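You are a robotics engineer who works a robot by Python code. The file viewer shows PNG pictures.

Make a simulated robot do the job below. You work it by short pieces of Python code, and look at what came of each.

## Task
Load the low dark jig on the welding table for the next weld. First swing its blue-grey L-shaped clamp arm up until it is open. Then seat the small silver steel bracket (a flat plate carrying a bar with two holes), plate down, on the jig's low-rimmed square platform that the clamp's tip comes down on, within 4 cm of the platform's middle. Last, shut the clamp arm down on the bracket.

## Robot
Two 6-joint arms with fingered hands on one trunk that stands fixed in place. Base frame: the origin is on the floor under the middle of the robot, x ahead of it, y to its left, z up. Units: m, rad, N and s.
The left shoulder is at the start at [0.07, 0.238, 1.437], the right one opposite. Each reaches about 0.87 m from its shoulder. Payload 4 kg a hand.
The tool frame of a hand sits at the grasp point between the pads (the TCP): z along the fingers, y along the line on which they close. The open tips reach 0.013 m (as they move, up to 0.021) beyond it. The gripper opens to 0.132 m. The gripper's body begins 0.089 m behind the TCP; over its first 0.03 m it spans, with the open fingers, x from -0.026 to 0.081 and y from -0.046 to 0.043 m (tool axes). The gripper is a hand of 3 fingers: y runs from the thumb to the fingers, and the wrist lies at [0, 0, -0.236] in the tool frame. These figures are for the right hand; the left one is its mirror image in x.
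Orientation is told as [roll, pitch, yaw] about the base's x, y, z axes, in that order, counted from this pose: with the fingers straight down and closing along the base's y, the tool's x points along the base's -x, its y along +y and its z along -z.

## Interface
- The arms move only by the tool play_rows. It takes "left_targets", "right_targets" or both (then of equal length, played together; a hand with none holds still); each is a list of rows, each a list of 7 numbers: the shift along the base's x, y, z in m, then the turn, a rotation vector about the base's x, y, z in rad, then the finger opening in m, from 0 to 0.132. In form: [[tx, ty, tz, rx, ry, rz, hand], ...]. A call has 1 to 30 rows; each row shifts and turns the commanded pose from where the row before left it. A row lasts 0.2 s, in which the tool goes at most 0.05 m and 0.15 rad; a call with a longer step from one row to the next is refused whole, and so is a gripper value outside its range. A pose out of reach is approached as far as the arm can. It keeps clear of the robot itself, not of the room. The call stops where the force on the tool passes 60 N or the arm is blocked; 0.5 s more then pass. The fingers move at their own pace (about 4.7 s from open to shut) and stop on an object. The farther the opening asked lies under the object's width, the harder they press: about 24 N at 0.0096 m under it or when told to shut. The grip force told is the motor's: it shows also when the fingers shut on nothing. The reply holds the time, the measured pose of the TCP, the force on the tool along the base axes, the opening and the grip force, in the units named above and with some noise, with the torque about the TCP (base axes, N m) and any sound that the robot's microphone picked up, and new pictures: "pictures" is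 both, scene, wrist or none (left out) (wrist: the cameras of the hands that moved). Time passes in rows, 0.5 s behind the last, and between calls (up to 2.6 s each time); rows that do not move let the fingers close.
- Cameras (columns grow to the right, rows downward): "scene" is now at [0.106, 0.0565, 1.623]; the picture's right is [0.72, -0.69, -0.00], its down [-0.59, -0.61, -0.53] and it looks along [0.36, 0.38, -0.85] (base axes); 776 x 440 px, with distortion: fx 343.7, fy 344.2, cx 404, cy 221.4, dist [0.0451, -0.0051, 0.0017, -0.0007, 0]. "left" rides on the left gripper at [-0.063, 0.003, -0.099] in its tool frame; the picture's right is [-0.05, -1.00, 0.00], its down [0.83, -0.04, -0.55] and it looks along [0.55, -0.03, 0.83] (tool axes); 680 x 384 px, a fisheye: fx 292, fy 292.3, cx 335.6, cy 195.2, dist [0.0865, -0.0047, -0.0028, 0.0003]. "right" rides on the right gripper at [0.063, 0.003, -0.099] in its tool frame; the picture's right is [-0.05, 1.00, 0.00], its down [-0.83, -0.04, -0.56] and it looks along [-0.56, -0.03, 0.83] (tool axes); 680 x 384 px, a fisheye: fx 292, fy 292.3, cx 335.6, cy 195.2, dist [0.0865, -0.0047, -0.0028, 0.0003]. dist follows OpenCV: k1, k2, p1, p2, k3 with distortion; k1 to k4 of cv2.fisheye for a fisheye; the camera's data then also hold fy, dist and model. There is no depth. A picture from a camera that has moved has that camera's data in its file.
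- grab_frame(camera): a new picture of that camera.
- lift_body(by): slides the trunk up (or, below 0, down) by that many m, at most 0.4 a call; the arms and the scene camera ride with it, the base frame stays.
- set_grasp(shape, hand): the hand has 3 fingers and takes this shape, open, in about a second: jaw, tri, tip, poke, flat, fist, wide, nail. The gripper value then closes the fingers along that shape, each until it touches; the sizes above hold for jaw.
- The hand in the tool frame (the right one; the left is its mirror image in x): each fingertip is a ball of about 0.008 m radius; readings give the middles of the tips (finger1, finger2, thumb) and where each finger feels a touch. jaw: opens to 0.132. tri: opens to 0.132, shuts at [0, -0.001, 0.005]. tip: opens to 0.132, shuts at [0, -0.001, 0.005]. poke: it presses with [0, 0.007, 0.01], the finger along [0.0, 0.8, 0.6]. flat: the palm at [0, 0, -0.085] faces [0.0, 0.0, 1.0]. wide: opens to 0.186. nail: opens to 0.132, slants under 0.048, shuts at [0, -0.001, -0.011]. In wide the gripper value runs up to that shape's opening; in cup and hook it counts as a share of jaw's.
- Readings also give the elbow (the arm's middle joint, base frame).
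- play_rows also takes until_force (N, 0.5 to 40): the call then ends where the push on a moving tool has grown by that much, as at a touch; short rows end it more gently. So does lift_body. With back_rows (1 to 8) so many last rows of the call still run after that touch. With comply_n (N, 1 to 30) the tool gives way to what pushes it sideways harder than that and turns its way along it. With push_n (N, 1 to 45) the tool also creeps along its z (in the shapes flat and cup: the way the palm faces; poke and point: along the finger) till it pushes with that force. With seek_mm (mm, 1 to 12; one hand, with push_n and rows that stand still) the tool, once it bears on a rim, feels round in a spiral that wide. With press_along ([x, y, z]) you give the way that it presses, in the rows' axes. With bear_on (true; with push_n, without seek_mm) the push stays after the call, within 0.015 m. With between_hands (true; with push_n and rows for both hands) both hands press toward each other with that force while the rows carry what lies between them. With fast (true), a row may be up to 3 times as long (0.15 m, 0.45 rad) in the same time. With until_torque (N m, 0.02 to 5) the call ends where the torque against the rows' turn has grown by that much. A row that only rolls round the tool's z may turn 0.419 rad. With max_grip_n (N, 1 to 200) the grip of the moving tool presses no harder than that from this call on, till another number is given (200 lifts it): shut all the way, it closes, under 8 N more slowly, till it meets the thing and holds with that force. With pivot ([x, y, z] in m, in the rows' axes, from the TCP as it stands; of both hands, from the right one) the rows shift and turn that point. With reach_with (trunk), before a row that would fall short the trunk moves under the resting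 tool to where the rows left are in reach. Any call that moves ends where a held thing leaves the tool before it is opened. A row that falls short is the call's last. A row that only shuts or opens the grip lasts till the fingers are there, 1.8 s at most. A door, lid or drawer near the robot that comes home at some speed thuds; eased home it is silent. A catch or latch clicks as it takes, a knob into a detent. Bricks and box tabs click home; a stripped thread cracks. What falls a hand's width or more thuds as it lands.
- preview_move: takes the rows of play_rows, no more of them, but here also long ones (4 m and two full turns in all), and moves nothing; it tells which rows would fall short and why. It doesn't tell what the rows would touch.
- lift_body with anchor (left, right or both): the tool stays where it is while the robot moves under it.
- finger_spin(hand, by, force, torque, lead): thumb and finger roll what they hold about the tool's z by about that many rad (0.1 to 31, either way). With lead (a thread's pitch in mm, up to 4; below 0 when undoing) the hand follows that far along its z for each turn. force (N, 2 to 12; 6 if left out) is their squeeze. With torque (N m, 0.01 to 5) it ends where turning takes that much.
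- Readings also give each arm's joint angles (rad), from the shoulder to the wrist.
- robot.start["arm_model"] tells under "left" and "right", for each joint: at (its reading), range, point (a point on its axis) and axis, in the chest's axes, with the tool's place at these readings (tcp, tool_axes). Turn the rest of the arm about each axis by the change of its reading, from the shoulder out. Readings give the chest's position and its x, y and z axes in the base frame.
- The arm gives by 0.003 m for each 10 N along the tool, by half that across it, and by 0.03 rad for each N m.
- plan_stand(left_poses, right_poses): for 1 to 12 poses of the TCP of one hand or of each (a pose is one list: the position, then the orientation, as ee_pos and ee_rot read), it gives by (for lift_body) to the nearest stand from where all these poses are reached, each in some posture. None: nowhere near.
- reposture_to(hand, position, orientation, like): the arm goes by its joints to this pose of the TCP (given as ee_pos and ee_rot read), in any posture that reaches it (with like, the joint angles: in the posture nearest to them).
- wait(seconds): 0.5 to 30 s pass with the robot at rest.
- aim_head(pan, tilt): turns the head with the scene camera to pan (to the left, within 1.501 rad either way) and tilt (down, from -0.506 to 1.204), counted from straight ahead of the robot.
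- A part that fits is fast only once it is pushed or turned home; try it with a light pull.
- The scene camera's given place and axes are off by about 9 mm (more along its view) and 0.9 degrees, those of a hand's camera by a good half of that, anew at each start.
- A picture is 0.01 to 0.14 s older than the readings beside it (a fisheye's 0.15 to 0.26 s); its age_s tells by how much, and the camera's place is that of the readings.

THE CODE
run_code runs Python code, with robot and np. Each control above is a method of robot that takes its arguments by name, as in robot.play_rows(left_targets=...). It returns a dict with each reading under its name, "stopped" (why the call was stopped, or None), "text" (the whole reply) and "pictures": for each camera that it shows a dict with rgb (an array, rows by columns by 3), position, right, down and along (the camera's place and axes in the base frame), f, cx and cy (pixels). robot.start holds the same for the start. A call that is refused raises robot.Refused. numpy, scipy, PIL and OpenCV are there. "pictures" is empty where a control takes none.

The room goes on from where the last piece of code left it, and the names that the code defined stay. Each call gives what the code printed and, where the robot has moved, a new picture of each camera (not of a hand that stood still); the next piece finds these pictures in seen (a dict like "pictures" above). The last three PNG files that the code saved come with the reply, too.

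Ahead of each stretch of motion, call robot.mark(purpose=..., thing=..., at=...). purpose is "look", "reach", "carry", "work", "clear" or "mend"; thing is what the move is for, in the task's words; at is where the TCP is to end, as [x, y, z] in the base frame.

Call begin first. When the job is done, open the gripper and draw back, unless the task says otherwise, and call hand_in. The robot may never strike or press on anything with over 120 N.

Request:
begin()

```text
The code runs in /workdir/runs/start0.
time: 0.0
left_ee_pos: [0.413, 0.4641, 1.1731]
left_ee_rot: [0.001, 0.002, 0.0]
left_contact_force: [0.0, -0.6, 0.2]
left_ft_torque: [-0.01, 0.01, 0.0]
left_width: 0.1319
left_finger_force: 0.1
left_shape: jaw
left_fingertips: [[-0.0121, 0.074, 0.0053], [0.0116, 0.0737, 0.0047], [-0.0001, -0.0749, 0.0037]]
left_joint angles: [0.119, 1.292, 0.0, 1.939, -1.791, 1.78, -1.21]
left_elbow: [0.1109, 0.5458, 1.3517]
right_ee_pos: [0.5438, -0.2365, 1.0305]
right_ee_rot: [-0.003, 0.002, -0.002]
right_contact_force: [-0.2, 0.3, 0.1]
right_ft_torque: [0.0, -0.01, -0.02]
right_width: 0.1321
right_finger_force: 0.0
right_shape: jaw
right_fingertips: [[0.0121, 0.0744, 0.0046], [-0.0123, 0.0736, 0.0042], [-0.0001, -0.075, 0.0046]]
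right_joint angles: [0.471, 0.0, 0.0, 1.529, 0.0, -1.998, -1.571]
right_elbow: [0.2439, -0.2393, 1.1667]
trunk travel left (down, up): [-0.882, 0.058]
chest position: [0.0034, 0.0022, 1.4364]
chest axes: [[1.0, 0.0, -0.0023], [0.0, 1.0, -0.0011], [0.0023, 0.0011, 1.0]]
head pan, tilt: [0.81, 1.014]
at 0 s; pictures: scene, right, left
```

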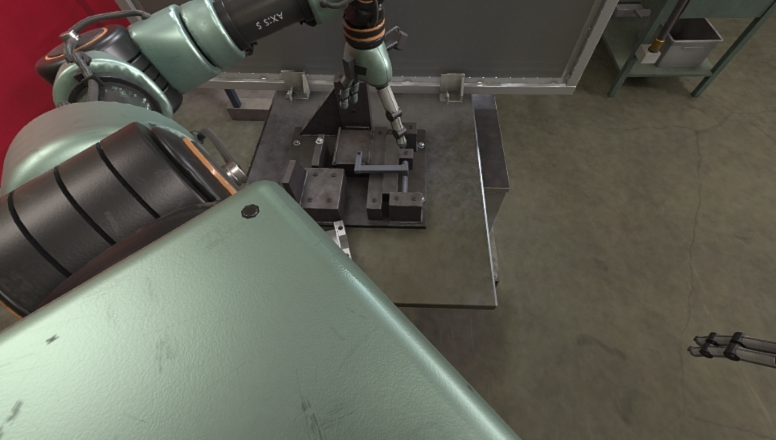

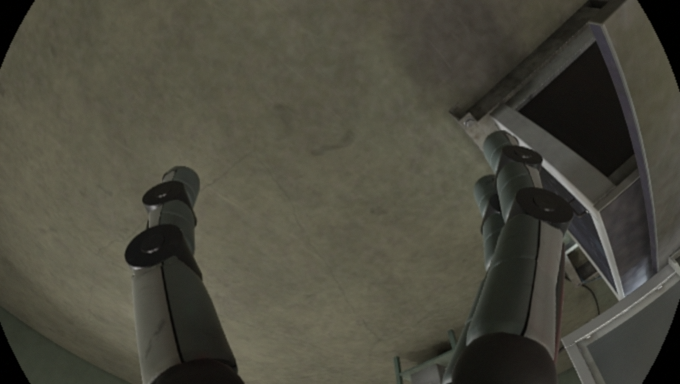

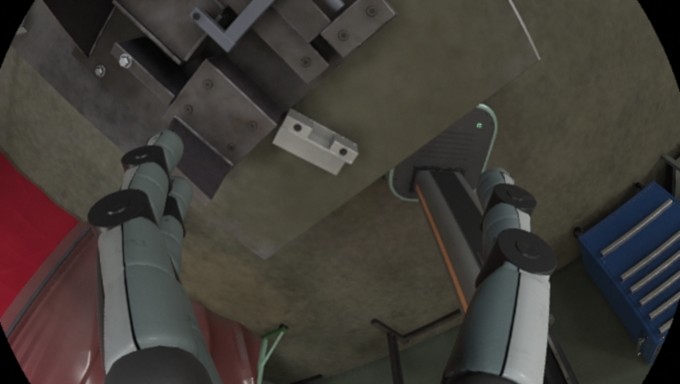

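```python
import cv2, json
from PIL import Image
s=robot.start
print(s.keys())
for k,p in s['pictures'].items():
    print(k,{a:(b if a!='rgb' else b.shape) for a,b in p.items()})
print(s['arm_model'])
def crop(p,box,sc,name):
    im=Image.fromarray(p['rgb']).crop(box)
    im=im.resize((im.width*sc,im.height*sc),Image.BICUBIC); im.save(name)
crop(s['pictures']['scene'],(260,70,520,320),5,'a.png')
crop(s['pictures']['left'],(60,0,420,220),4,'b.png')
```

```text
dict_keys(['stopped', 'text', 'time', 'left_ee_pos', 'left_ee_rot', 'left_contact_force', 'left_ft_torque', 'left_width', 'left_finger_force', 'left_shape', 'left_fingertips', 'left_joint angles', 'left_elbow', 'right_ee_pos', 'right_ee_rot', 'right_contact_force', 'right_ft_torque', 'right_width', 'right_finger_force', 'right_shape', 'right_fingertips', 'right_joint angles', 'right_elbow', 'trunk travel left (down, up)', 'chest position', 'chest axes', 'head pan, tilt', 'pictures', 'arm_model'])
scene {'position': array([0.106 , 0.0565, 1.623 ]), 'right': array([ 0.7238, -0.69  , -0.0009]), 'down': array([-0.5868, -0.6148, -0.527 ]), 'along': array([ 0.3631,  0.382 , -0.8498]), 'f': 343.7, 'cx': 404.0, 'cy': 221.4, 'fy': 344.2, 'dist': array([ 0.0451, -0.0051,  0.0017, -0.0007,  0.    ]), 'model': 'radial', 'age_s': 0.041, 'rgb': (440, 776, 3)}
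right {'position': array([ 0.4823, -0.2335,  1.1299]), 'right': array([ 0.0519,  0.9987, -0.002 ]), 'down': array([ 0.8312, -0.0421,  0.5543]), 'along': array([ 0.5535, -0.0303, -0.8323]), 'f': 292.0, 'cx': 335.6, 'cy': 195.2, 'fy': 292.3, 'dist': array([ 0.0865, -0.0047, -0.0028,  0.0003]), 'model': 'fisheye', 'age_s': 0.168, 'rgb': (384, 680, 3)}
left {'position': array([0.4769, 0.4692, 1.2726]), 'right': array([ 0.0535, -0.9986,  0.0023]), 'down': array([-0.83  , -0.0432,  0.556 ]), 'along': array([-0.5551, -0.0316, -0.8311]), 'f': 292.0, 'cx': 335.6, 'cy': 195.2, 'fy': 292.3, 'dist': array([ 0.0865, -0.0047, -0.0028,  0.0003]), 'model': 'fisheye', 'age_s': 0.206, 'rgb': (384, 680, 3)}
{'left': {'at': [0.11833, 1.29207, 0.0, 1.93889, -1.79036, 1.78006, -1.20934], 'range': [[-1.15192, 2.96706], [-0.40143, 2.56563], [0.0, 0.0], [0.03491, 2.51327], [-2.86234, 2.86234], [-2.00713, 2.00713], [-3.00197, 3.00197]], 'point': [[0.0666, 0.1663, 0.0008], [0.0666, 0.2361, 0.0009], [0.0698, 0.3286, -0.0253], [0.107, 0.5444, -0.0828], [0.2109, 0.5363, -0.0678], [0.407, 0.462, -0.0227], [0.4072, 0.4621, -0.0777]], 'axis': [[0.0, -1.0, -0.0011], [0.9927, -0.0001, 0.1204], [0.0, 0.0, 0.0], [0.1157, -0.2741, -0.9547], [-0.9143, 0.3462, -0.2102], [0.3537, 0.9354, 0.0024], [-0.0033, -0.0013, 1.0]], 'slides': [False, False, False, False, False, False, False], 'tcp': [0.4078, 0.4623, -0.2591], 'tool_axes': [[-1.0, 0.0, -0.0033], [0.0, 1.0, 0.0013], [0.0033, 0.0013, -1.0]]}, 'right': {'at': [0.47176, -0.00017, 0.0, 1.52873, -0.00035, -1.9991, -1.57149], 'range': [[-1.15192, 2.96706], [-0.40143, 2.56563], [0.0, 0.0], [0.03491, 2.51327], [-2.86234, 2.86234], [-2.00713, 2.00713], [-3.00197, 3.00197]], 'point': [[0.0666, -0.1694, 0.0004], [0.0666, -0.2392, 0.0003], [0.1105, -0.2391, -0.0852], [0.2396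, -0.2389, -0.2712], [0.3438, -0.2389, -0.2561], [0.5386, -0.239, -0.1663], [0.5388, -0.2389, -0.2213]], 'axis': [[0.0, -1.0, -0.0011], [-0.8897, 0.0005, -0.4565], [0.0, 0.0, 0.0], [0.0001, -1.0, -0.0012], [0.9081, -0.0004, 0.4188], [-0.0001, -1.0, -0.0008], [0.0038, 0.0008, -1.0]], 'slides': [False, False, False, False, False, False, False], 'tcp': [0.5395, -0.2388, -0.4026], 'tool_axes': [[-1.0, -0.0005, -0.0038], [-0.0006, 1.0, 0.0008], [0.0038, 0.0008, -1.0]]}}
at 0 s; pictures: a.png, b.png
```

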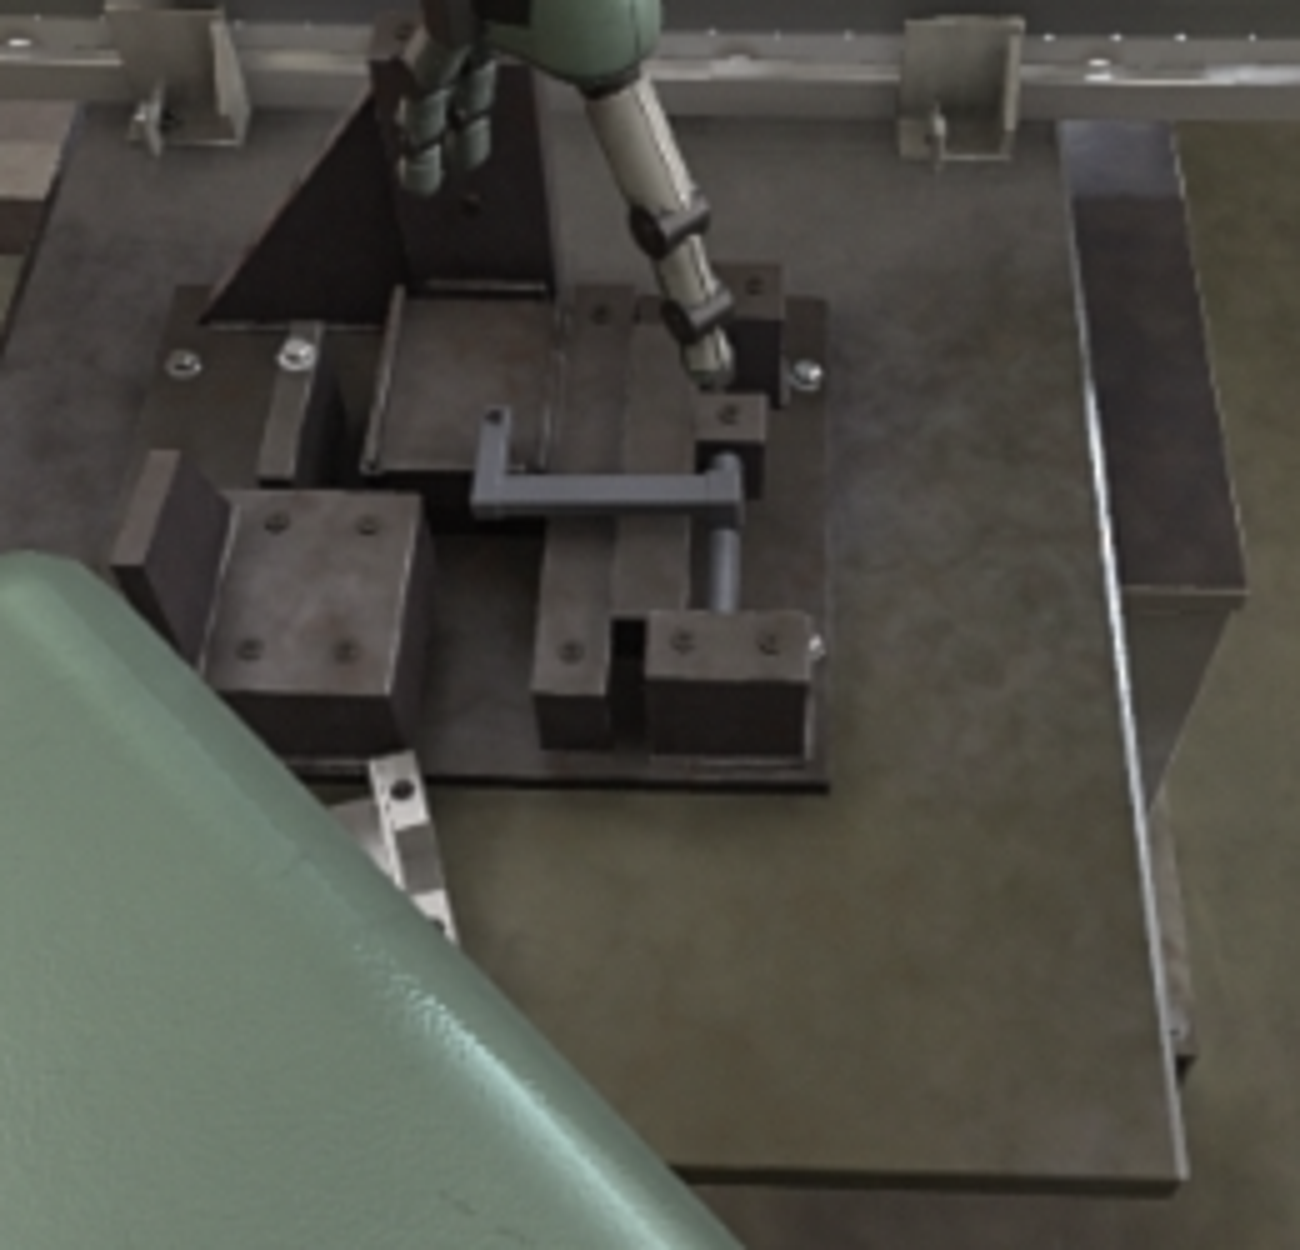

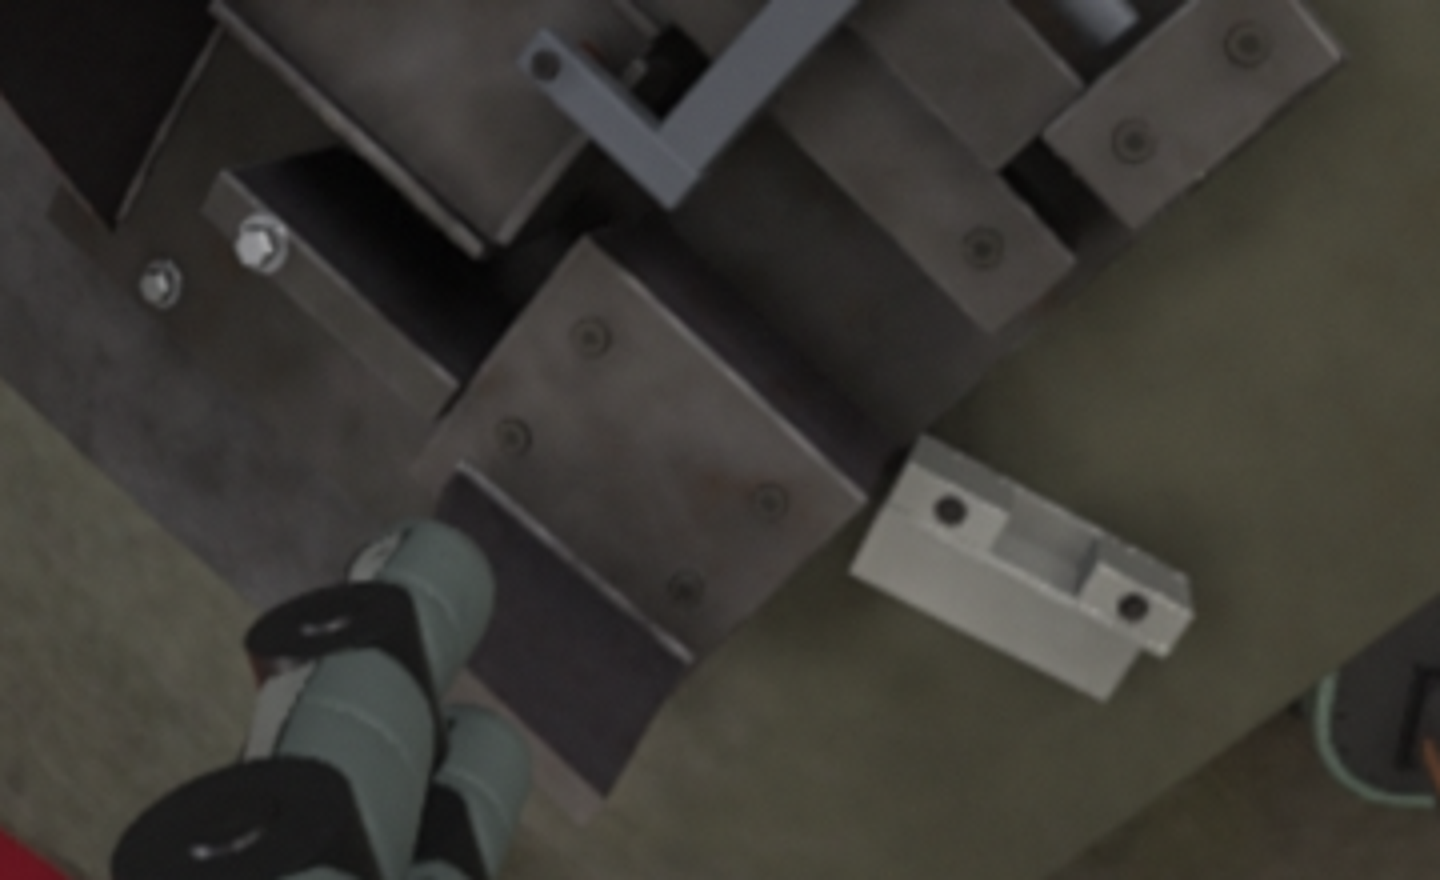

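```python
from scipy.spatial.transform import Rotation as R
np.set_printoptions(precision=4,suppress=True)
def KD(p): return np.array([[p['f'],0,p['cx']],[0,p.get('fy',p['f']),p['cy']],[0,0,1.]]),np.array(p['dist'],float)
def ray(p,uv):
    K,D=KD(p); u=np.array(uv,float).reshape(1,1,2)
    n=(cv2.fisheye.undistortPoints(u,K,D) if p['model']=='fisheye' else cv2.undistortPoints(u,K,D)).ravel()
    d=n[0]*p['right']+n[1]*p['down']+p['along']
    return np.array(p['position']),d/np.linalg.norm(d)
def proj(p,X):
    K,D=KD(p); X=np.atleast_2d(X)-p['position']
    c=np.stack([X@p['right'],X@p['down'],X@p['along']],1).reshape(-1,1,3)
    z=np.zeros(3)
    o=cv2.fisheye.projectPoints(c,z,z,K,D)[0] if p['model']=='fisheye' else cv2.projectPoints(c,z,z,K,D)[0]
    return o.reshape(-1,2)
def tri(*rs):
    A=np.zeros((3,3));b=np.zeros(3)
    for o,d in rs:
        M=np.eye(3)-np.outer(d,d);A+=M;b+=M@o
    X=np.linalg.solve(A,b)
    return X,[round(float(np.linalg.norm(np.cross(X-o,d))),4) for o,d in rs]
def onz(p,uv,z):
    o,d=ray(p,uv);return o+d*(z-o[2])/d[2]
S0=s['pictures']['scene'];L0=s['pictures']['left']
sc=lambda u,v:((u+.5)/5-.5+260,(v+.5)/5-.5+70)
lc=lambda u,v:((u+.5)/4-.5+60,(v+.5)/4-.5)
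C={'tip':((494,415),(545,66)),'s1':((276,521),(512,437)),'s2':((369,524),(590,338)),'s3':((250,650),(683,590)),'s4':((346,652),(769,499)),
'bolt':((297,352),(260,244)),'bbolt':((183,363),(160,284)),'s5':((571,651),(982,247)),'s6':((683,641),(1133,141)),'s7':((769,642),(1248,45)),
'h1':((402,790),(950,511)),'h2':((436,928),(1132,607)),'Lc':((473,503),(672,208)),'Li':((506,477),(661,133)),'plat':((366,470),(482,255)),'brk':((369,762),(893,505))}
for k,(a,b) in C.items(): print(k,*tri(ray(S0,sc(*a)),ray(L0,lc(*b))))
print('tablecorner',*tri(ray(S0,sc(1187,1178)),ray(L0,(539.5,59))))
```

```text
tip [0.4823 0.6415 0.8935] [0.001, 0.001]
s1 [0.3531 0.6788 0.8751] [0.001, 0.001]
s2 [0.3893 0.6424 0.8745] [0.0015, 0.0015]
s3 [0.2913 0.6186 0.873 ] [0.0017, 0.0017]
s4 [0.3278 0.5823 0.8718] [0.0009, 0.0009]
bolt [0.4332 0.7629 0.8887] [0.0009, 0.0009]
bbolt [0.4117 0.888  0.804 ] [0.0018, 0.0018]
s5 [0.4185 0.5055 0.8626] [0.0011, 0.0011]
s6 [0.4572 0.4574 0.8828] [0.0011, 0.0011]
s7 [0.4892 0.4246 0.884 ] [0.0008, 0.0008]
h1 [0.3078 0.5205 0.8261] [0.001, 0.001]
h2 [0.269  0.4439 0.8262] [0.0018, 0.0018]
Lc [0.4348 0.6037 0.8882] [0.0012, 0.0012]
Li [0.4592 0.605  0.8896] [0.0017, 0.0017]
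plat [0.4185 0.6879 0.8595] [0.0018, 0.0018]
brk [0.3073 0.5459 0.8242] [0.0012, 0.0012]
tablecorner [0.4626 0.0987 0.7802] [0.0022, 0.0022]
at 0 s; pictures: none, as the robot has not moved
```

```python
a=np.radians(44.5)
V=np.array([np.cos(a),np.sin(a),0]);U=np.array([np.sin(a),-np.cos(a),0]);Z=np.array([0,0,1.])
J=lambda X:np.array([X@U,X@V,X[2]])
B=lambda u,v,z:u*U+v*V+z*Z
for k,(a_,b_) in C.items(): print(k,J(tri(ray(S0,sc(*a_)),ray(L0,lc(*b_)))[0]))
for n,uv,z in [('armR near top',(741,500),.889),('armR far top',(741,470),.889),('armL near',(473,503),.889),('armL far',(506,477),.889),('tipL',(482,405),.889),('tipR',(509,405),.889),
 ('shaft near',(724,606),.87),('shaft far',(728,460),.87),('plat nl',(364,472),.86),('plat fl',(397,288),.86),('plat fr',(560,295),.86),('plat nr',(545,472),.86),
 ('farblk nl',(697,440),.883),('farblk nr',(765,440),.883),('farblk fr',(765,396),.883),('nearblk fl',(648,612),.883),('nearblk fr',(808,612),.883),('nearblk nr',(808,680),.883),
 ('base nr',(829,780),.795),('base fr',(829,298),.795),('base fl',(175,287),.795)]:
    print(n,J(onz(S0,sc(*uv),z)))
fr=[robot.grab_frame(camera='scene') for i in range(6)]
print(fr[0].keys())
avg=np.mean([f['pictures']['scene']['rgb'].astype(float) for f in fr],0)
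im=np.clip((avg/255)**0.7*300,0,255).astype(np.uint8)
crop({'rgb':im},(320,110,440,230),10,'a.png')
```

```text
tip [-0.1195  0.7937  0.8935]
s1 [-0.2366  0.7277  0.8751]
s2 [-0.1854  0.7279  0.8745]
s3 [-0.237   0.6413  0.873 ]
s4 [-0.1855  0.642   0.8718]
bolt [-0.2405  0.8437  0.8887]
bbolt [-0.3448  0.9161  0.804 ]
s5 [-0.0672  0.6528  0.8626]
s6 [-0.0058  0.6467  0.8828]
s7 [0.04   0.6465 0.884 ]
h1 [-0.1556  0.5844  0.8261]
h2 [-0.128   0.503   0.8262]
Lc [-0.1259  0.7332  0.8882]
Li [-0.1097  0.7516  0.8896]
plat [-0.1973  0.7806  0.8595]
brk [-0.174   0.6019  0.8242]
armR near top [0.0235 0.7391 0.889 ]
armR far top [0.0229 0.7608 0.889 ]
armL near [-0.1245  0.732   0.889 ]
armL far [-0.1081  0.7514  0.889 ]
tipL [-0.1271  0.8048  0.889 ]
tipR [-0.1117  0.8053  0.889 ]
shaft near [0.016 0.68  0.87 ]
shaft far [0.015  0.7849 0.87  ]
plat nl [-0.1964  0.7774  0.86  ]
plat fl [-0.1968  0.9283  0.86  ]
plat fr [-0.0944  0.9258  0.86  ]
plat nr [-0.0915  0.7811  0.86  ]
farblk nl [-0.0029  0.7878  0.883 ]
farblk nr [0.036 0.789 0.883]
farblk fr [0.0353 0.8229 0.883 ]
nearblk fl [-0.0242  0.665   0.883 ]
nearblk fr [0.0613 0.6677 0.883 ]
nearblk nr [0.0616 0.6237 0.883 ]
base nr [0.0771 0.6165 0.795 ]
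base fr [0.0771 0.998  0.795 ]
base fl [-0.3661  0.9926  0.795 ]
dict_keys(['stopped', 'text', 'taken', 'pictures'])
at 0 s; pictures: a.png
```

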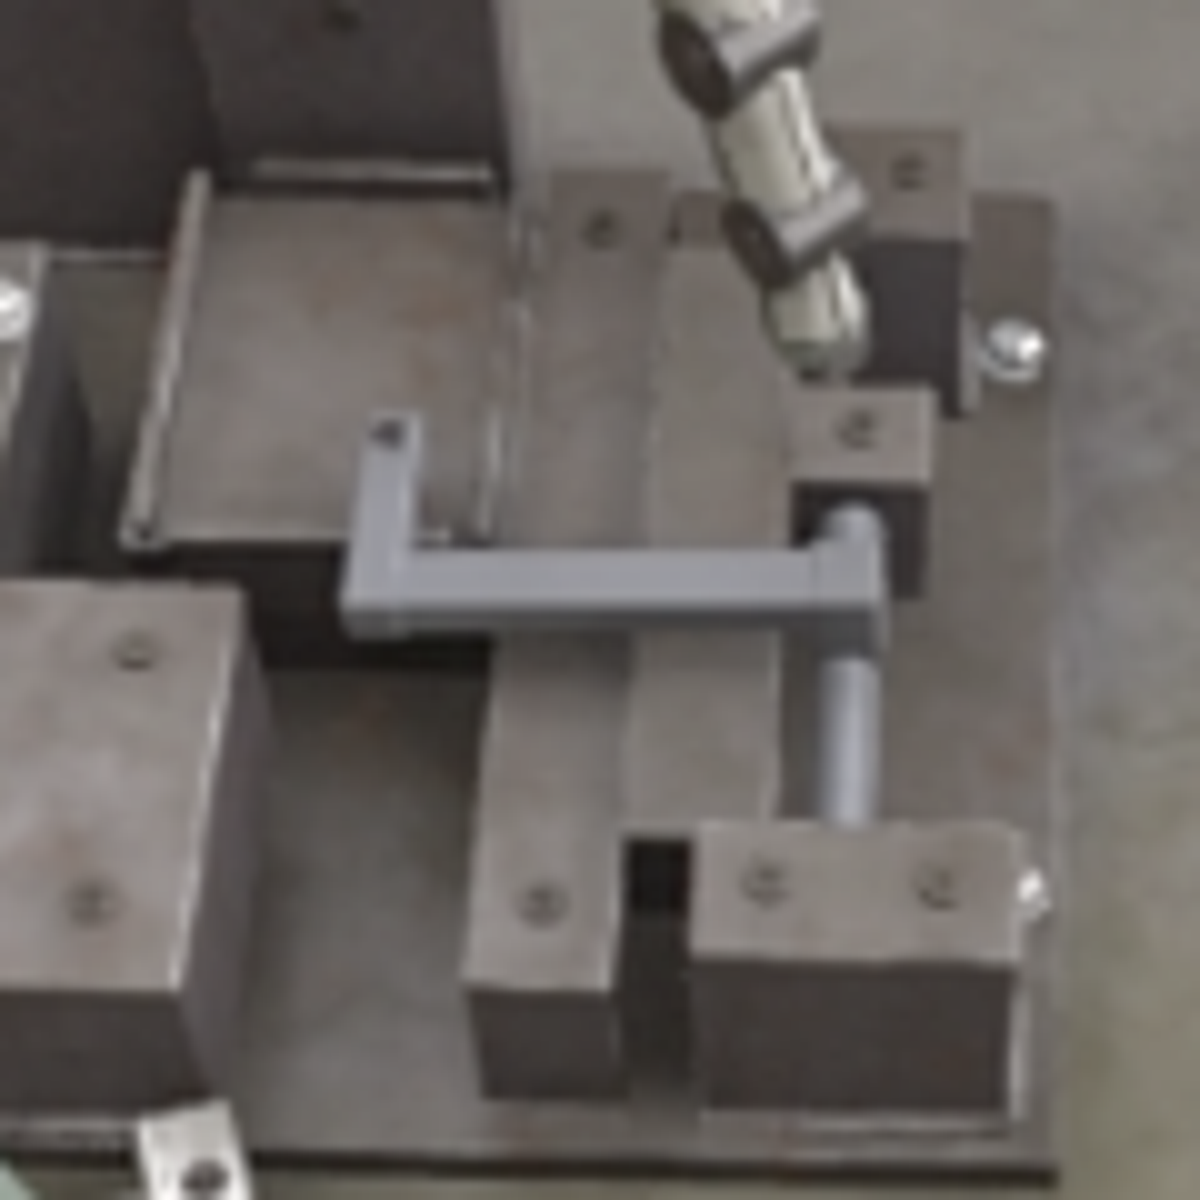

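```python
def avgf(cam,n=8,g=0.75,k=290):
    fr=[robot.grab_frame(camera=cam)['pictures'][cam] for i in range(n)]
    p=dict(fr[-1]); av=np.mean([f['rgb'].astype(float) for f in fr],0)
    for key in ['position','right','down','along']: p[key]=np.mean([f[key] for f in fr],0)
    p['rgb']=np.clip((av/255)**g*k,0,255).astype(np.uint8); return p
L1=avgf('left',g=1,k=380);S1=avgf('scene',g=1,k=290)
print(L1['position'],L0['position'])
crop(L1,(262,98,372,186),12,'a.png')
crop(S1,(315,210,365,270),16,'b.png')
crop(L1,(100,0,300,90),7,'c.png')
```

```text
[0.4769 0.4692 1.2726] [0.4769 0.4692 1.2726]
at 0 s; pictures: a.png, b.png, c.png
```

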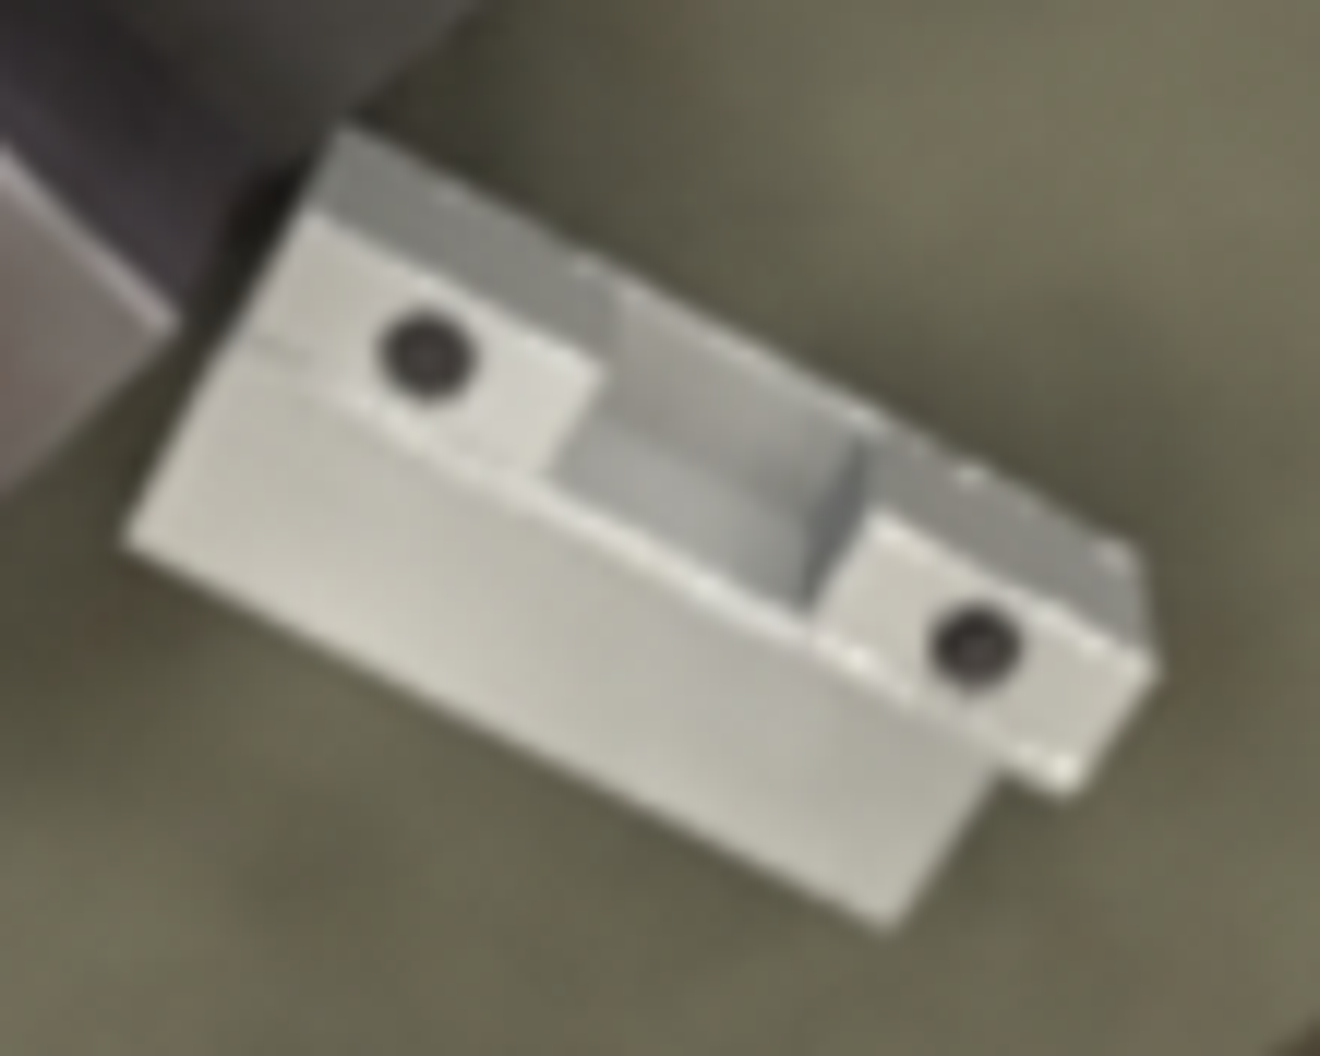

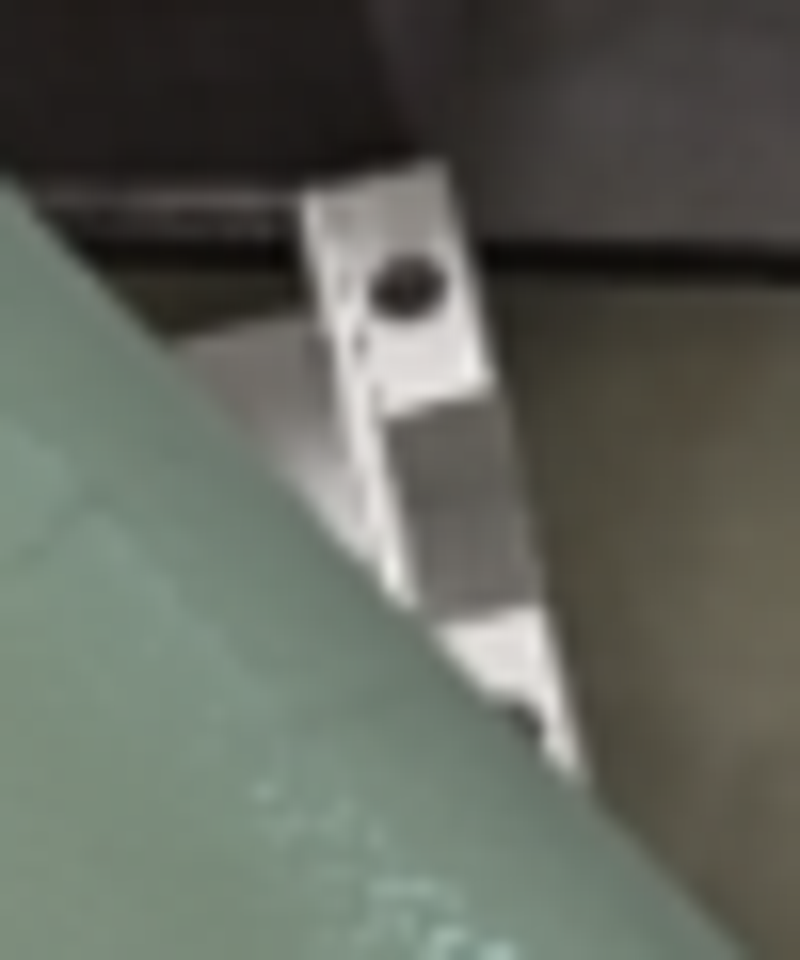

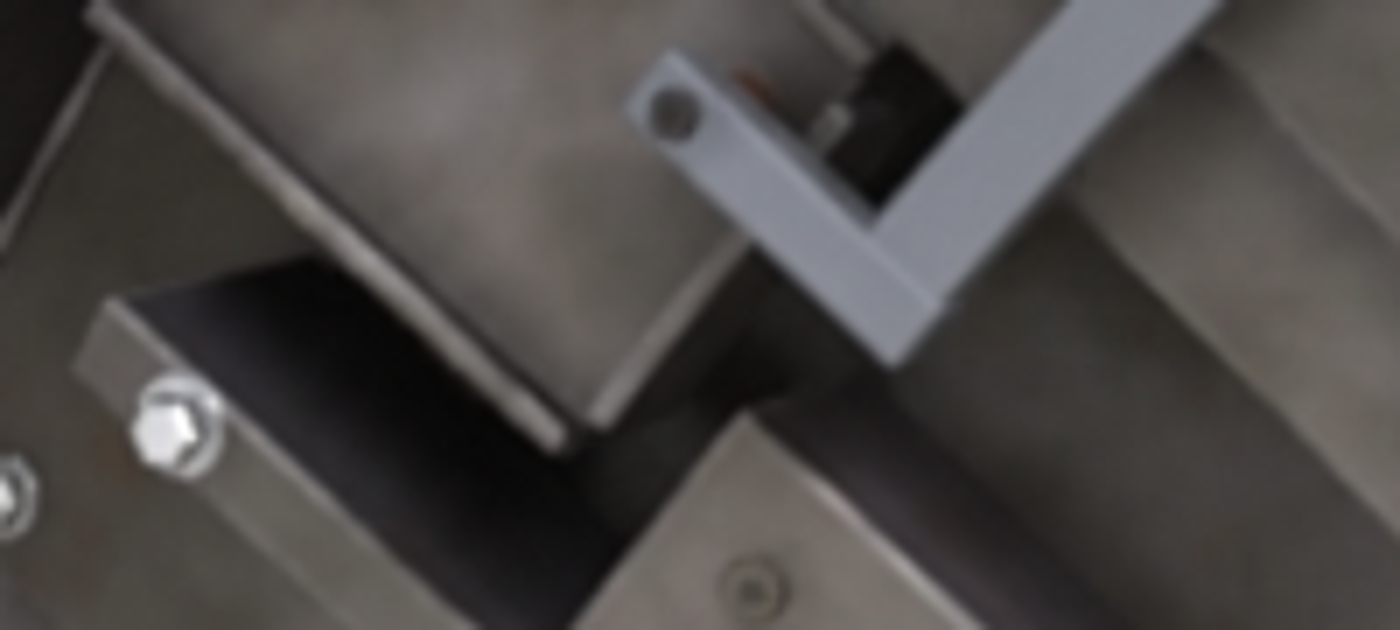

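```python
def cc(box,scl): return lambda u,v:((u+.5)/scl-.5+box[0],(v+.5)/scl-.5+box[1])
la=cc((262,98),12);sb=cc((315,210),16);lcc=cc((100,0),7);sa=cc((320,110),10)
for n,l,s_ in [('h1',(428,357),(408,288)),('bar top far corner +x',(308,210),(443,160)),('bar top far -x',(232,345),(302,195)),('notch a',(607,370),(493,388)),('notch b',(875,510),(540,603))]:
    X,e=tri(ray(L1,la(*l)),ray(S1,sb(*s_)));print(n,X,J(X),e)
for n,l,z in [('top A',(308,210),.826),('top B',(1162,665),.826),('top C',(1070,803),.826),('top D',(232,345),.826),('pl 1',(120,542),.79),('pl 2',(888,935),.79),('bot A',(340,120),.783),('bot B',(1135,545),.783),('notch floor',(620,285),.79),('notch floor2',(860,425),.79),('notch floor back',(800,510),.79)]:
    X=onz(L1,la(*l),z);print(n,X,J(X))
for n,l,s_ in [('rim l near',(560,442),(135,535)),('rim l far',(95,8),(198,175)),('rim n left',(597,420),(160,537)),('rim n right',(842,108),(447,535)),('rim r near',(865,55),(483,530)),('tip',(675,113),(388,432)),('tipc1',(622,108),(368,412)),('tipc2',(672,47),(420,412)),('Lc',(893,368),(341,603))]:
    X,e=tri(ray(L1,lcc(*l)),ray(S1,sa(*s_)));print(n,X,J(X),e)
for z in [.85,.855,.86,.865,.87]: print(z,J(onz(L1,lcc(738,100),z)))
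```

```text
h1 [0.308  0.5205 0.8264] [-0.1554  0.5844  0.8264] [0.001, 0.001]
bar top far corner +x [0.3281 0.5364 0.8262] [-0.1527  0.61    0.8262] [0.0009, 0.0009]
bar top far -x [0.3073 0.5482 0.8239] [-0.1756  0.6034  0.8239] [0.0002, 0.0002]
notch a [0.3065 0.4963 0.8248] [-0.1392  0.5665  0.8248] [0.0011, 0.0011]
notch b [0.2872 0.4594 0.8241] [-0.1263  0.5268  0.8241] [0.0007, 0.0007]
top A [0.3274 0.5372 0.826 ] [-0.1536  0.6101  0.826 ]
top B [0.2662 0.4184 0.826 ] [-0.1118  0.4831  0.826 ]
top C [0.2436 0.4296 0.826 ] [-0.1357  0.4749  0.826 ]
top D [0.308 0.548 0.826] [-0.1749  0.6037  0.826 ]
pl 1 [0.2624 0.5725 0.79  ] [-0.2245  0.5884  0.79  ]
pl 2 [0.1997 0.4534 0.79  ] [-0.1834  0.4602  0.79  ]
bot A [0.3268 0.5388 0.783 ] [-0.1553  0.6108  0.783 ]
bot B [0.2658 0.4194 0.783 ] [-0.1129  0.4835  0.783 ]
notch floor [0.3057 0.4977 0.79  ] [-0.1407  0.5668  0.79  ]
notch floor2 [0.2857 0.4621 0.79  ] [-0.1294  0.5276  0.79  ]
notch floor back [0.2717 0.4703 0.79  ] [-0.145   0.5234  0.79  ]
rim l near [0.4197 0.6879 0.861 ] [-0.1965  0.7815  0.861 ] [0.0018, 0.0018]
rim l far [0.5203 0.7832 0.8693] [-0.194   0.92    0.8693] [0.001, 0.001]
rim n left [0.4235 0.6786 0.8638] [-0.1871  0.7777  0.8638] [0.0006, 0.0006]
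rim n right [0.4817 0.619  0.8682] [-0.1039  0.7774  0.8682] [0.0009, 0.0009]
rim r near [0.4914 0.6147 0.8663] [-0.094   0.7813  0.8663] [0.0009, 0.0009]
tip [0.4827 0.6422 0.892 ] [-0.1198  0.7944  0.892 ] [0.0008, 0.0008]
tipc1 [0.4845 0.6536 0.89  ] [-0.1266  0.8037  0.89  ] [0.0008, 0.0008]
tipc2 [0.4945 0.6423 0.8914] [-0.1115  0.8029  0.8914] [0.0008, 0.0008]
Lc [0.434  0.6043 0.8895] [-0.1268  0.7331  0.8895] [0.0008, 0.0008]
0.85 [-0.1229  0.7999  0.85  ]
0.855 [-0.1215  0.7984  0.855 ]
0.86 [-0.12    0.7968  0.86  ]
0.865 [-0.1186  0.7953  0.865 ]
0.87 [-0.1171  0.7937  0.87  ]
at 0 s; pictures: none, as the robot has not moved
```

```python
from scipy.optimize import least_squares
from scipy.spatial.transform import Slerp
M=s['arm_model']['left'];CH=np.array(s['chest position']);CA=np.array(s['chest axes']).T
q0=np.array(M['at']);rng=np.array(M['range']);idx=[0,1,3,4,5,6]
def fk(q,dz=0,pts=False):
    Rm=np.eye(3);t=np.zeros(3);P=[]
    for i in idx:
        p=np.array(M['point'][i]);ax=np.array(M['axis'][i]);ax/=np.linalg.norm(ax)
        P.append(CH+[0,0,dz]+CA@(Rm@p+t))
        r=R.from_rotvec(ax*(q[i]-q0[i])).as_matrix()
        t=Rm@(p-r@p)+t;Rm=Rm@r
    X=CH+[0,0,dz]+CA@(Rm@np.array(M['tcp'])+t);T=CA@Rm@np.array(M['tool_axes']).T
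    return (X,T,P) if pts else (X,T)
def ik(X,T,qs,dz=0):
    def f(x):
        q=np.zeros(7);q[idx]=x;a,b=fk(q,dz)
        return np.r_[a-X,0.2*R.from_matrix(b@T.T).as_rotvec()]
    r=least_squares(f,np.clip(np.array(qs)[idx],rng[idx,0]+1e-4,rng[idx,1]-1e-4),bounds=(rng[idx,0],rng[idx,1]))
    q=np.zeros(7);q[idx]=r.x;return q,np.linalg.norm(r.fun)
D0=np.diag([-1.,1,-1])
rot2T=lambda r:R.from_euler('xyz',r).as_matrix()@D0
T2rot=lambda T:R.from_matrix(T@D0).as_euler('xyz')
def mk(y,z):
    z=z/np.linalg.norm(z);y=y-z*(y@z);y=y/np.linalg.norm(y);return np.stack([np.cross(y,z),y,z],1)
def seg(X0,T0,X1,T1,n):
    sl=Slerp([0,1],R.from_matrix([T0,T1]))
    return [(X0+(X1-X0)*t,sl(t).as_matrix()) for t in np.arange(1,n+1)/n]
def trace(path,q,dz=0,show=1):
    for i,(X,T) in enumerate(path):
        q,e=ik(X,T,q,dz)
        if show and (i%show==0 or i==len(path)-1 or e>1e-3): print(i,J(X).round(3),q[idx].round(2),round(e,4),'elb',J(fk(q,dz,True)[2][2]).round(2))
    return q
Hh=B(0.015,0.742,0.868)
def arc(X,T,angs,H=None):
    H=Hh if H is None else H
    return [(H+R.from_rotvec(V*t).apply(X-H),R.from_rotvec(V*t).as_matrix()@T) for t in angs]
Xs=np.array(s['left_ee_pos']);Ts=rot2T(s['left_ee_rot'])
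print(fk(q0)[0],Xs)
rad=np.radians
for dz in [0,-0.1]:
    b=rad(28);Tg=mk(Z,V*np.cos(b)-Z*np.sin(b));Xg=B(-0.114,0.74,0.886)
    print('dz',dz);q=trace(seg(Xs,Ts,Xg-0.05*Tg[:,2],Tg,8),q0,dz,2)
    q=trace(arc(Xg,Tg,rad(np.arange(0,121,10))),q,dz,2)
```

```text
[0.4106 0.4642 1.1759] [0.413  0.4641 1.1731]
dz 0
0 [-0.051  0.629  1.14 ] [-0.    1.28  1.99 -1.98  1.68 -1.27] 0.0 elb [-0.32  0.45  1.35]
2 [-0.069  0.648  1.074] [-0.23  1.19  2.06 -2.43  1.51 -1.37] 0.0 elb [-0.33  0.43  1.31]
4 [-0.087  0.667  1.008] [-0.41  1.02  2.   -2.86  1.27 -1.52] 0.0126 elb [-0.34  0.38  1.27]
5 [-0.096  0.677  0.975] [-0.46  1.04  1.9  -2.86  1.07 -1.61] 0.0402 elb [-0.35  0.38  1.28]
6 [-0.105  0.686  0.942] [-0.45  0.98  1.76 -2.86  0.88 -1.79] 0.0666 elb [-0.35  0.37  1.26]
7 [-0.114  0.696  0.909] [-0.41  0.88  1.55 -2.86  0.57 -2.06] 0.0872 elb [-0.33  0.35  1.24]
0 [-0.114  0.74   0.886] [-0.24  0.74  1.25 -2.86  0.32 -2.28] 0.0743 elb [-0.29  0.35  1.2 ]
1 [-0.109  0.74   0.908] [-0.27  0.82  1.42 -2.86  0.58 -2.32] 0.085 elb [-0.31  0.36  1.22]
2 [-0.1    0.74   0.929] [-0.27  0.87  1.53 -2.86  0.77 -2.38] 0.0949 elb [-0.31  0.37  1.23]
3 [-0.088  0.74   0.948] [-0.26  0.91  1.63 -2.86  0.92 -2.47] 0.1058 elb [-0.32  0.38  1.24]
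4 [-0.072  0.74   0.965] [-0.24  0.93  1.69 -2.86  1.02 -2.59] 0.1187 elb [-0.32  0.39  1.24]
5 [-0.054  0.74   0.978] [-0.22  0.94  1.74 -2.86  1.1  -2.72] 0.1341 elb [-0.31  0.39  1.25]
6 [-0.034  0.74   0.989] [-0.19  0.93  1.78 -2.86  1.15 -2.88] 0.1518 elb [-0.31  0.39  1.24]
7 [-0.012  0.74   0.995] [-0.19  0.94  1.82 -2.86  1.17 -3.  ] 0.1714 elb [-0.31  0.4   1.25]
8 [0.01  0.74  0.998] [-0.25  1.02  1.9  -2.86  1.17 -3.  ] 0.1948 elb [-0.32  0.4   1.27]
9 [0.033 0.74  0.997] [-0.33  1.14  1.98 -2.86  1.14 -3.  ] 0.2211 elb [-0.34  0.41  1.3 ]
10 [0.055 0.74  0.992] [-0.46  1.34  2.05 -2.86  1.09 -3.  ] 0.248 elb [-0.35  0.43  1.36]
11 [0.076 0.74  0.983] [-1.15  2.57  1.92 -2.75  1.15 -2.04] 0.207 elb [-0.06  0.52  1.52]
12 [0.095 0.74  0.971] [-1.15  2.57  1.93 -2.81  1.15 -2.22] 0.2281 elb [-0.06  0.52  1.52]
dz -0.1
0 [-0.051  0.629  1.14 ] [ 0.26  1.35  2.01 -1.81  1.9  -1.26] 0.0 elb [-0.31  0.47  1.28]
1 [-0.06   0.639  1.107] [-0.01  1.57  2.08 -1.85  1.59 -1.24] 0.004 elb [-0.33  0.46  1.34]
2 [-0.069  0.648  1.074] [-0.15  1.57  2.14 -2.07  1.51 -1.22] 0.0091 elb [-0.33  0.46  1.33]
3 [-0.078  0.658  1.041] [-0.32  1.57  2.18 -2.32  1.42 -1.17] 0.0108 elb [-0.33  0.46  1.33]
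4 [-0.087  0.667  1.008] [-0.51  1.57  2.19 -2.6   1.32 -1.1 ] 0.0078 elb [-0.33  0.46  1.32]
5 [-0.096  0.677  0.975] [-0.8   1.75  2.15 -2.86  1.18 -0.81] 0.0017 elb [-0.3   0.48  1.36]
6 [-0.105  0.686  0.942] [-1.15  2.22  2.05 -2.86  1.18 -0.34] 0.0221 elb [-0.17  0.53  1.39]
7 [-0.114  0.696  0.909] [-1.15  2.18  1.99 -2.86  1.11 -0.47] 0.0576 elb [-0.18  0.53  1.38]
0 [-0.114  0.74   0.886] [-1.15  2.16  1.84 -2.86  0.91 -0.53] 0.0679 elb [-0.19  0.53  1.38]
1 [-0.109  0.74   0.908] [-1.15  2.19  1.87 -2.86  1.01 -0.64] 0.0508 elb [-0.18  0.53  1.38]
2 [-0.1    0.74   0.929] [-1.15  2.22  1.91 -2.86  1.11 -0.75] 0.0389 elb [-0.17  0.53  1.39]
3 [-0.088  0.74   0.948] [-1.15  2.29  1.93 -2.81  1.18 -0.87] 0.036 elb [-0.15  0.53  1.4 ]
4 [-0.072  0.74   0.965] [-1.15  2.43  1.93 -2.64  1.22 -0.99] 0.038 elb [-0.11  0.53  1.41]
5 [-0.054  0.74   0.978] [-1.15  2.56  1.92 -2.48  1.23 -1.12] 0.0429 elb [-0.07  0.52  1.42]
6 [-0.034  0.74   0.989] [-1.15  2.57  1.93 -2.52  1.28 -1.26] 0.0549 elb [-0.06  0.52  1.42]
7 [-0.012  0.74   0.995] [-1.15  2.57  1.94 -2.57  1.33 -1.4 ] 0.0737 elb [-0.06  0.52  1.42]
8 [0.01  0.74  0.998] [-1.15  2.57  1.95 -2.63  1.36 -1.56] 0.0947 elb [-0.06  0.52  1.42]
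9 [0.033 0.74  0.997] [-1.15  2.57  1.95 -2.7   1.39 -1.72] 0.1161 elb [-0.06  0.52  1.42]
10 [0.055 0.74  0.992] [-1.15  2.57  1.96 -2.76  1.41 -1.89] 0.1371 elb [-0.06  0.52  1.42]
11 [0.076 0.74  0.983] [-1.15  2.57  1.96 -2.82  1.41 -2.07] 0.1572 elb [-0.06  0.52  1.42]
12 [0.095 0.74  0.971] [-1.15  2.57  1.96 -2.86  1.4  -2.25] 0.1765 elb [-0.06  0.52  1.42]
at 0 s; pictures: none, as the robot has not moved
```

```python
def allik(X,T,dz):
    out=[]
    for q1,q2 in [(0.3,0.9),(1.0,0.8)]:
      for q5,q6 in [(-2,1.2),(2,1.2),(1,-1.2),(-1,-1.2),(0,1.2)]:
        for q7 in [-1.5,1.5]:
            q,e=ik(X,T,[q1,q2,0,1.2,q5,q6,q7],dz)
            if e<5e-4 and q[1]<1.57 and not any(np.abs(q-o).max()<.05 for o in out): out.append(q)
    return out
def show(n,X,T,dz): print(n,dz,[list(q[idx].round(2).tolist()) for q in allik(X,T,dz)])
bl=R.from_rotvec(Z*rad(18.3)).apply(V);bw=R.from_rotvec(Z*rad(18.3)).apply(U)
Xb=B(-0.144,0.543,0.808);Xp=B(-0.17,0.851,0.885)
for dz in [-0.1,-0.25]:
    for sg in [1,-1]:
        al=rad(25)
        for th in [0,50,100]:
            X,T=arc(B(-0.119,0.775,0.886),mk(sg*U,V*np.sin(al)-Z*np.cos(al)),[rad(th)])[0];show(f'B{sg} {th}',X,T,dz)
        show(f'pick{sg}',Xb,mk(sg*bw,-bl*np.sin(al)-Z*np.cos(al)),dz)
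        show(f'place{sg}',Xp,mk(-sg*U,V*np.sin(al)-Z*np.cos(al)),dz)
        b=rad(28)
        for th in [0,50,100]:
            X,T=arc(B(-0.114,0.74,0.886),mk(sg*Z,V*np.cos(b)-Z*np.sin(b)),[rad(th)])[0];show(f'G{sg} {th}',X,T,dz)
```

```text
B1 0 -0.1 [[-0.05, 0.97, 1.45, -2.46, 1.12, 2.33], [-0.05, 0.97, 1.45, 0.68, -1.12, -0.81]]
B1 50 -0.1 [[0.52, 0.35, 1.22, -0.66, -1.76, -1.32], [0.52, 0.35, 1.22, 2.49, 1.76, 1.82]]
B1 100 -0.1 []
pick1 -0.1 [[-0.26, 0.95, 1.38, -1.79, 1.48, 2.42], [-0.26, 0.95, 1.38, 1.35, -1.48, -0.72]]
place1 -0.1 [[0.24, 0.92, 1.0, -2.41, 1.04, -1.19], [0.24, 0.92, 1.0, 0.73, -1.04, 1.95]]
G1 0 -0.1 [[-0.41, 0.78, 1.71, -0.45, -0.82, 1.55], [-0.41, 0.78, 1.71, 2.69, 0.82, -1.59]]
G1 50 -0.1 [[-0.05, 0.39, 1.76, 2.33, 1.29, -2.73], [-0.05, 0.39, 1.76, -0.82, -1.29, 0.42]]
G1 100 -0.1 [[0.27, 0.04, 1.2, -1.66, -1.26, -0.02]]
B-1 0 -0.1 [[-0.05, 0.97, 1.45, -2.46, 1.12, -0.81], [-0.05, 0.97, 1.45, 0.68, -1.12, 2.33]]
B-1 50 -0.1 [[0.52, 0.35, 1.22, 2.49, 1.77, -1.32], [0.52, 0.35, 1.22, -0.66, -1.76, 1.82]]
B-1 100 -0.1 []
pick-1 -0.1 [[-0.26, 0.95, 1.38, -1.79, 1.48, -0.72], [-0.26, 0.95, 1.38, 1.35, -1.48, 2.42]]
place-1 -0.1 [[0.24, 0.92, 1.0, -2.41, 1.04, 1.95], [0.24, 0.92, 1.0, 0.73, -1.04, -1.19]]
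G-1 0 -0.1 [[-0.41, 0.78, 1.71, -0.45, -0.82, -1.59], [-0.41, 0.78, 1.71, 2.69, 0.82, 1.56]]
G-1 50 -0.1 [[-0.05, 0.39, 1.76, 2.33, 1.29, 0.42], [-0.05, 0.39, 1.76, -0.82, -1.29, -2.73]]
G-1 100 -0.1 [[0.27, 0.04, 1.2, 1.48, 1.26, -0.02]]
B1 0 -0.25 []
B1 50 -0.25 []
B1 100 -0.25 []
pick1 -0.25 []
place1 -0.25 [[0.18, 1.22, 1.29, -2.17, 1.27, -1.03], [0.18, 1.22, 1.29, 0.97, -1.27, 2.11]]
G1 0 -0.25 []
G1 50 -0.25 [[0.07, 0.61, 2.07, 2.58, 1.63, -2.98], [0.07, 0.61, 2.07, -0.56, -1.63, 0.16]]
G1 100 -0.25 [[0.29, 0.05, 1.65, 1.66, 1.25, 2.63], [0.29, 0.05, 1.65, -1.48, -1.25, -0.51]]
B-1 0 -0.25 []
B-1 50 -0.25 []
B-1 100 -0.25 []
pick-1 -0.25 []
place-1 -0.25 [[0.18, 1.22, 1.29, -2.17, 1.27, 2.11], [0.18, 1.22, 1.29, 0.97, -1.27, -1.03]]
G-1 0 -0.25 []
G-1 50 -0.25 [[0.07, 0.61, 2.07, 2.58, 1.63, 0.16], [0.07, 0.61, 2.07, -0.56, -1.63, -2.98]]
G-1 100 -0.25 [[0.28, 0.05, 1.65, 1.66, 1.25, -0.51], [0.28, 0.05, 1.65, -1.48, -1.25, 2.63]]
at 0 s; pictures: none, as the robot has not moved
```

```python
b=rad(25);dirn=R.from_rotvec(-Z*rad(14)).apply(V)
T1=mk(Z,dirn*np.cos(b)-Z*np.sin(b));X1=B(-0.05,0.65,0.985)
for dz in [-0.06,-0.08,-0.1]:
    show('pre',X1,T1,dz)
    for th in [0,100,120]:
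        X,T=arc(B(-0.109,0.74,0.886),mk(Z,V*np.cos(rad(20))-Z*np.sin(rad(20))),[rad(th)])[0];show(f'G {th}',X,T,dz)
    show('Gpre',B(-0.109,0.69,0.905),mk(Z,V*np.cos(rad(20))-Z*np.sin(rad(20))),dz)
dz=-0.06
qe=[q for q in allik(X1,T1,dz) if q[5]<0]
if qe:
  qe=qe[0]
  for t in np.linspace(0,1,11):
    X,T,P=fk(q0+(qe-q0)*t,dz,True);print(round(t,1),J(X),J(T[:,2]),J(P[4]))
crop(S1,(300,0,440,160),7,'a.png')
```

```text
pre -0.06 [[-0.67, 0.87, 2.1, -0.56, -0.89, 1.6], [-0.67, 0.87, 2.1, 2.58, 0.89, -1.54]]
G 0 -0.06 [[-0.32, 0.57, 1.49, -0.91, -0.68, 1.77], [-0.32, 0.57, 1.49, 2.23, 0.68, -1.37]]
G 100 -0.06 [[0.19, 0.06, 1.16, -1.68, -1.12, 0.1]]
G 120 -0.06 [[0.36, 0.02, 0.77, -1.95, -1.21, 0.06]]
Gpre -0.06 [[-0.48, 0.57, 1.7, -0.9, -0.79, 1.75], [-0.48, 0.57, 1.7, 2.24, 0.79, -1.39]]
pre -0.08 [[-0.71, 1.0, 2.16, -0.52, -0.97, 1.68], [-0.71, 1.0, 2.16, 2.62, 0.97, -1.46]]
G 0 -0.08 [[-0.36, 0.61, 1.57, -0.83, -0.72, 1.73], [-0.36, 0.61, 1.57, 2.31, 0.72, -1.42]]
G 100 -0.08 [[0.18, 0.07, 1.25, -1.64, -1.12, 0.02]]
G 120 -0.08 [[0.31, 0.02, 0.91, -1.91, -1.17, -0.04]]
Gpre -0.08 [[-0.51, 0.63, 1.78, -0.83, -0.85, 1.73], [-0.51, 0.63, 1.78, 2.31, 0.85, -1.41]]
pre -0.1 [[-0.77, 1.19, 2.21, -0.47, -1.07, 1.82], [-0.77, 1.19, 2.21, 2.67, 1.07, -1.32]]
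G 0 -0.1 [[-0.39, 0.67, 1.64, -0.76, -0.77, 1.7], [-0.39, 0.67, 1.64, 2.39, 0.77, -1.45]]
G 100 -0.1 [[0.16, 0.07, 1.34, -1.61, -1.11, -0.05]]
G 120 -0.1 [[0.28, 0.02, 1.03, -1.87, -1.15, -0.12]]
Gpre -0.1 [[-0.54, 0.69, 1.85, -0.76, -0.9, 1.71], [-0.54, 0.69, 1.85, 2.38, 0.9, -1.43]]
0.0 [-0.0433  0.6182  1.1159] [ 0.0006  0.0009 -1.    ] [-0.0435  0.618   1.3523]
0.1 [0.0222 0.5902 1.0907] [ 0.2671 -0.0835 -0.9601] [-0.041   0.6099  1.3176]
0.2 [0.0808 0.5631 1.0844] [ 0.5139 -0.1527 -0.8442] [-0.0407  0.5991  1.284 ]
0.3 [0.1279 0.5458 1.093 ] [ 0.7212 -0.1702 -0.6715] [-0.0426  0.586   1.2517]
0.4 [0.1598 0.5441 1.1088] [ 0.8726 -0.1122 -0.4755] [-0.0464  0.5706  1.2212]
0.5 [0.1736 0.5593 1.1224] [ 0.9547  0.0259 -0.2964] [-0.0521  0.5531  1.1925]
0.6 [0.1672 0.5875 1.1254] [ 0.9586  0.2273 -0.1714] [-0.0594  0.5337  1.166 ]
0.7 [0.1398 0.6209 1.1121] [ 0.8803  0.4575 -0.1255] [-0.0683  0.5127  1.1418]
0.8 [0.0924 0.649  1.0811] [ 0.7225  0.6714 -0.165 ] [-0.0784  0.4903  1.1202]
0.9 [0.0276 0.6614 1.0361] [ 0.4959  0.8237 -0.275 ] [-0.0896  0.4667  1.1012]
1.0 [-0.05   0.65   0.985] [ 0.2193  0.8794 -0.4226] [-0.1018  0.4421  1.085 ]
at 0 s; pictures: a.png
```

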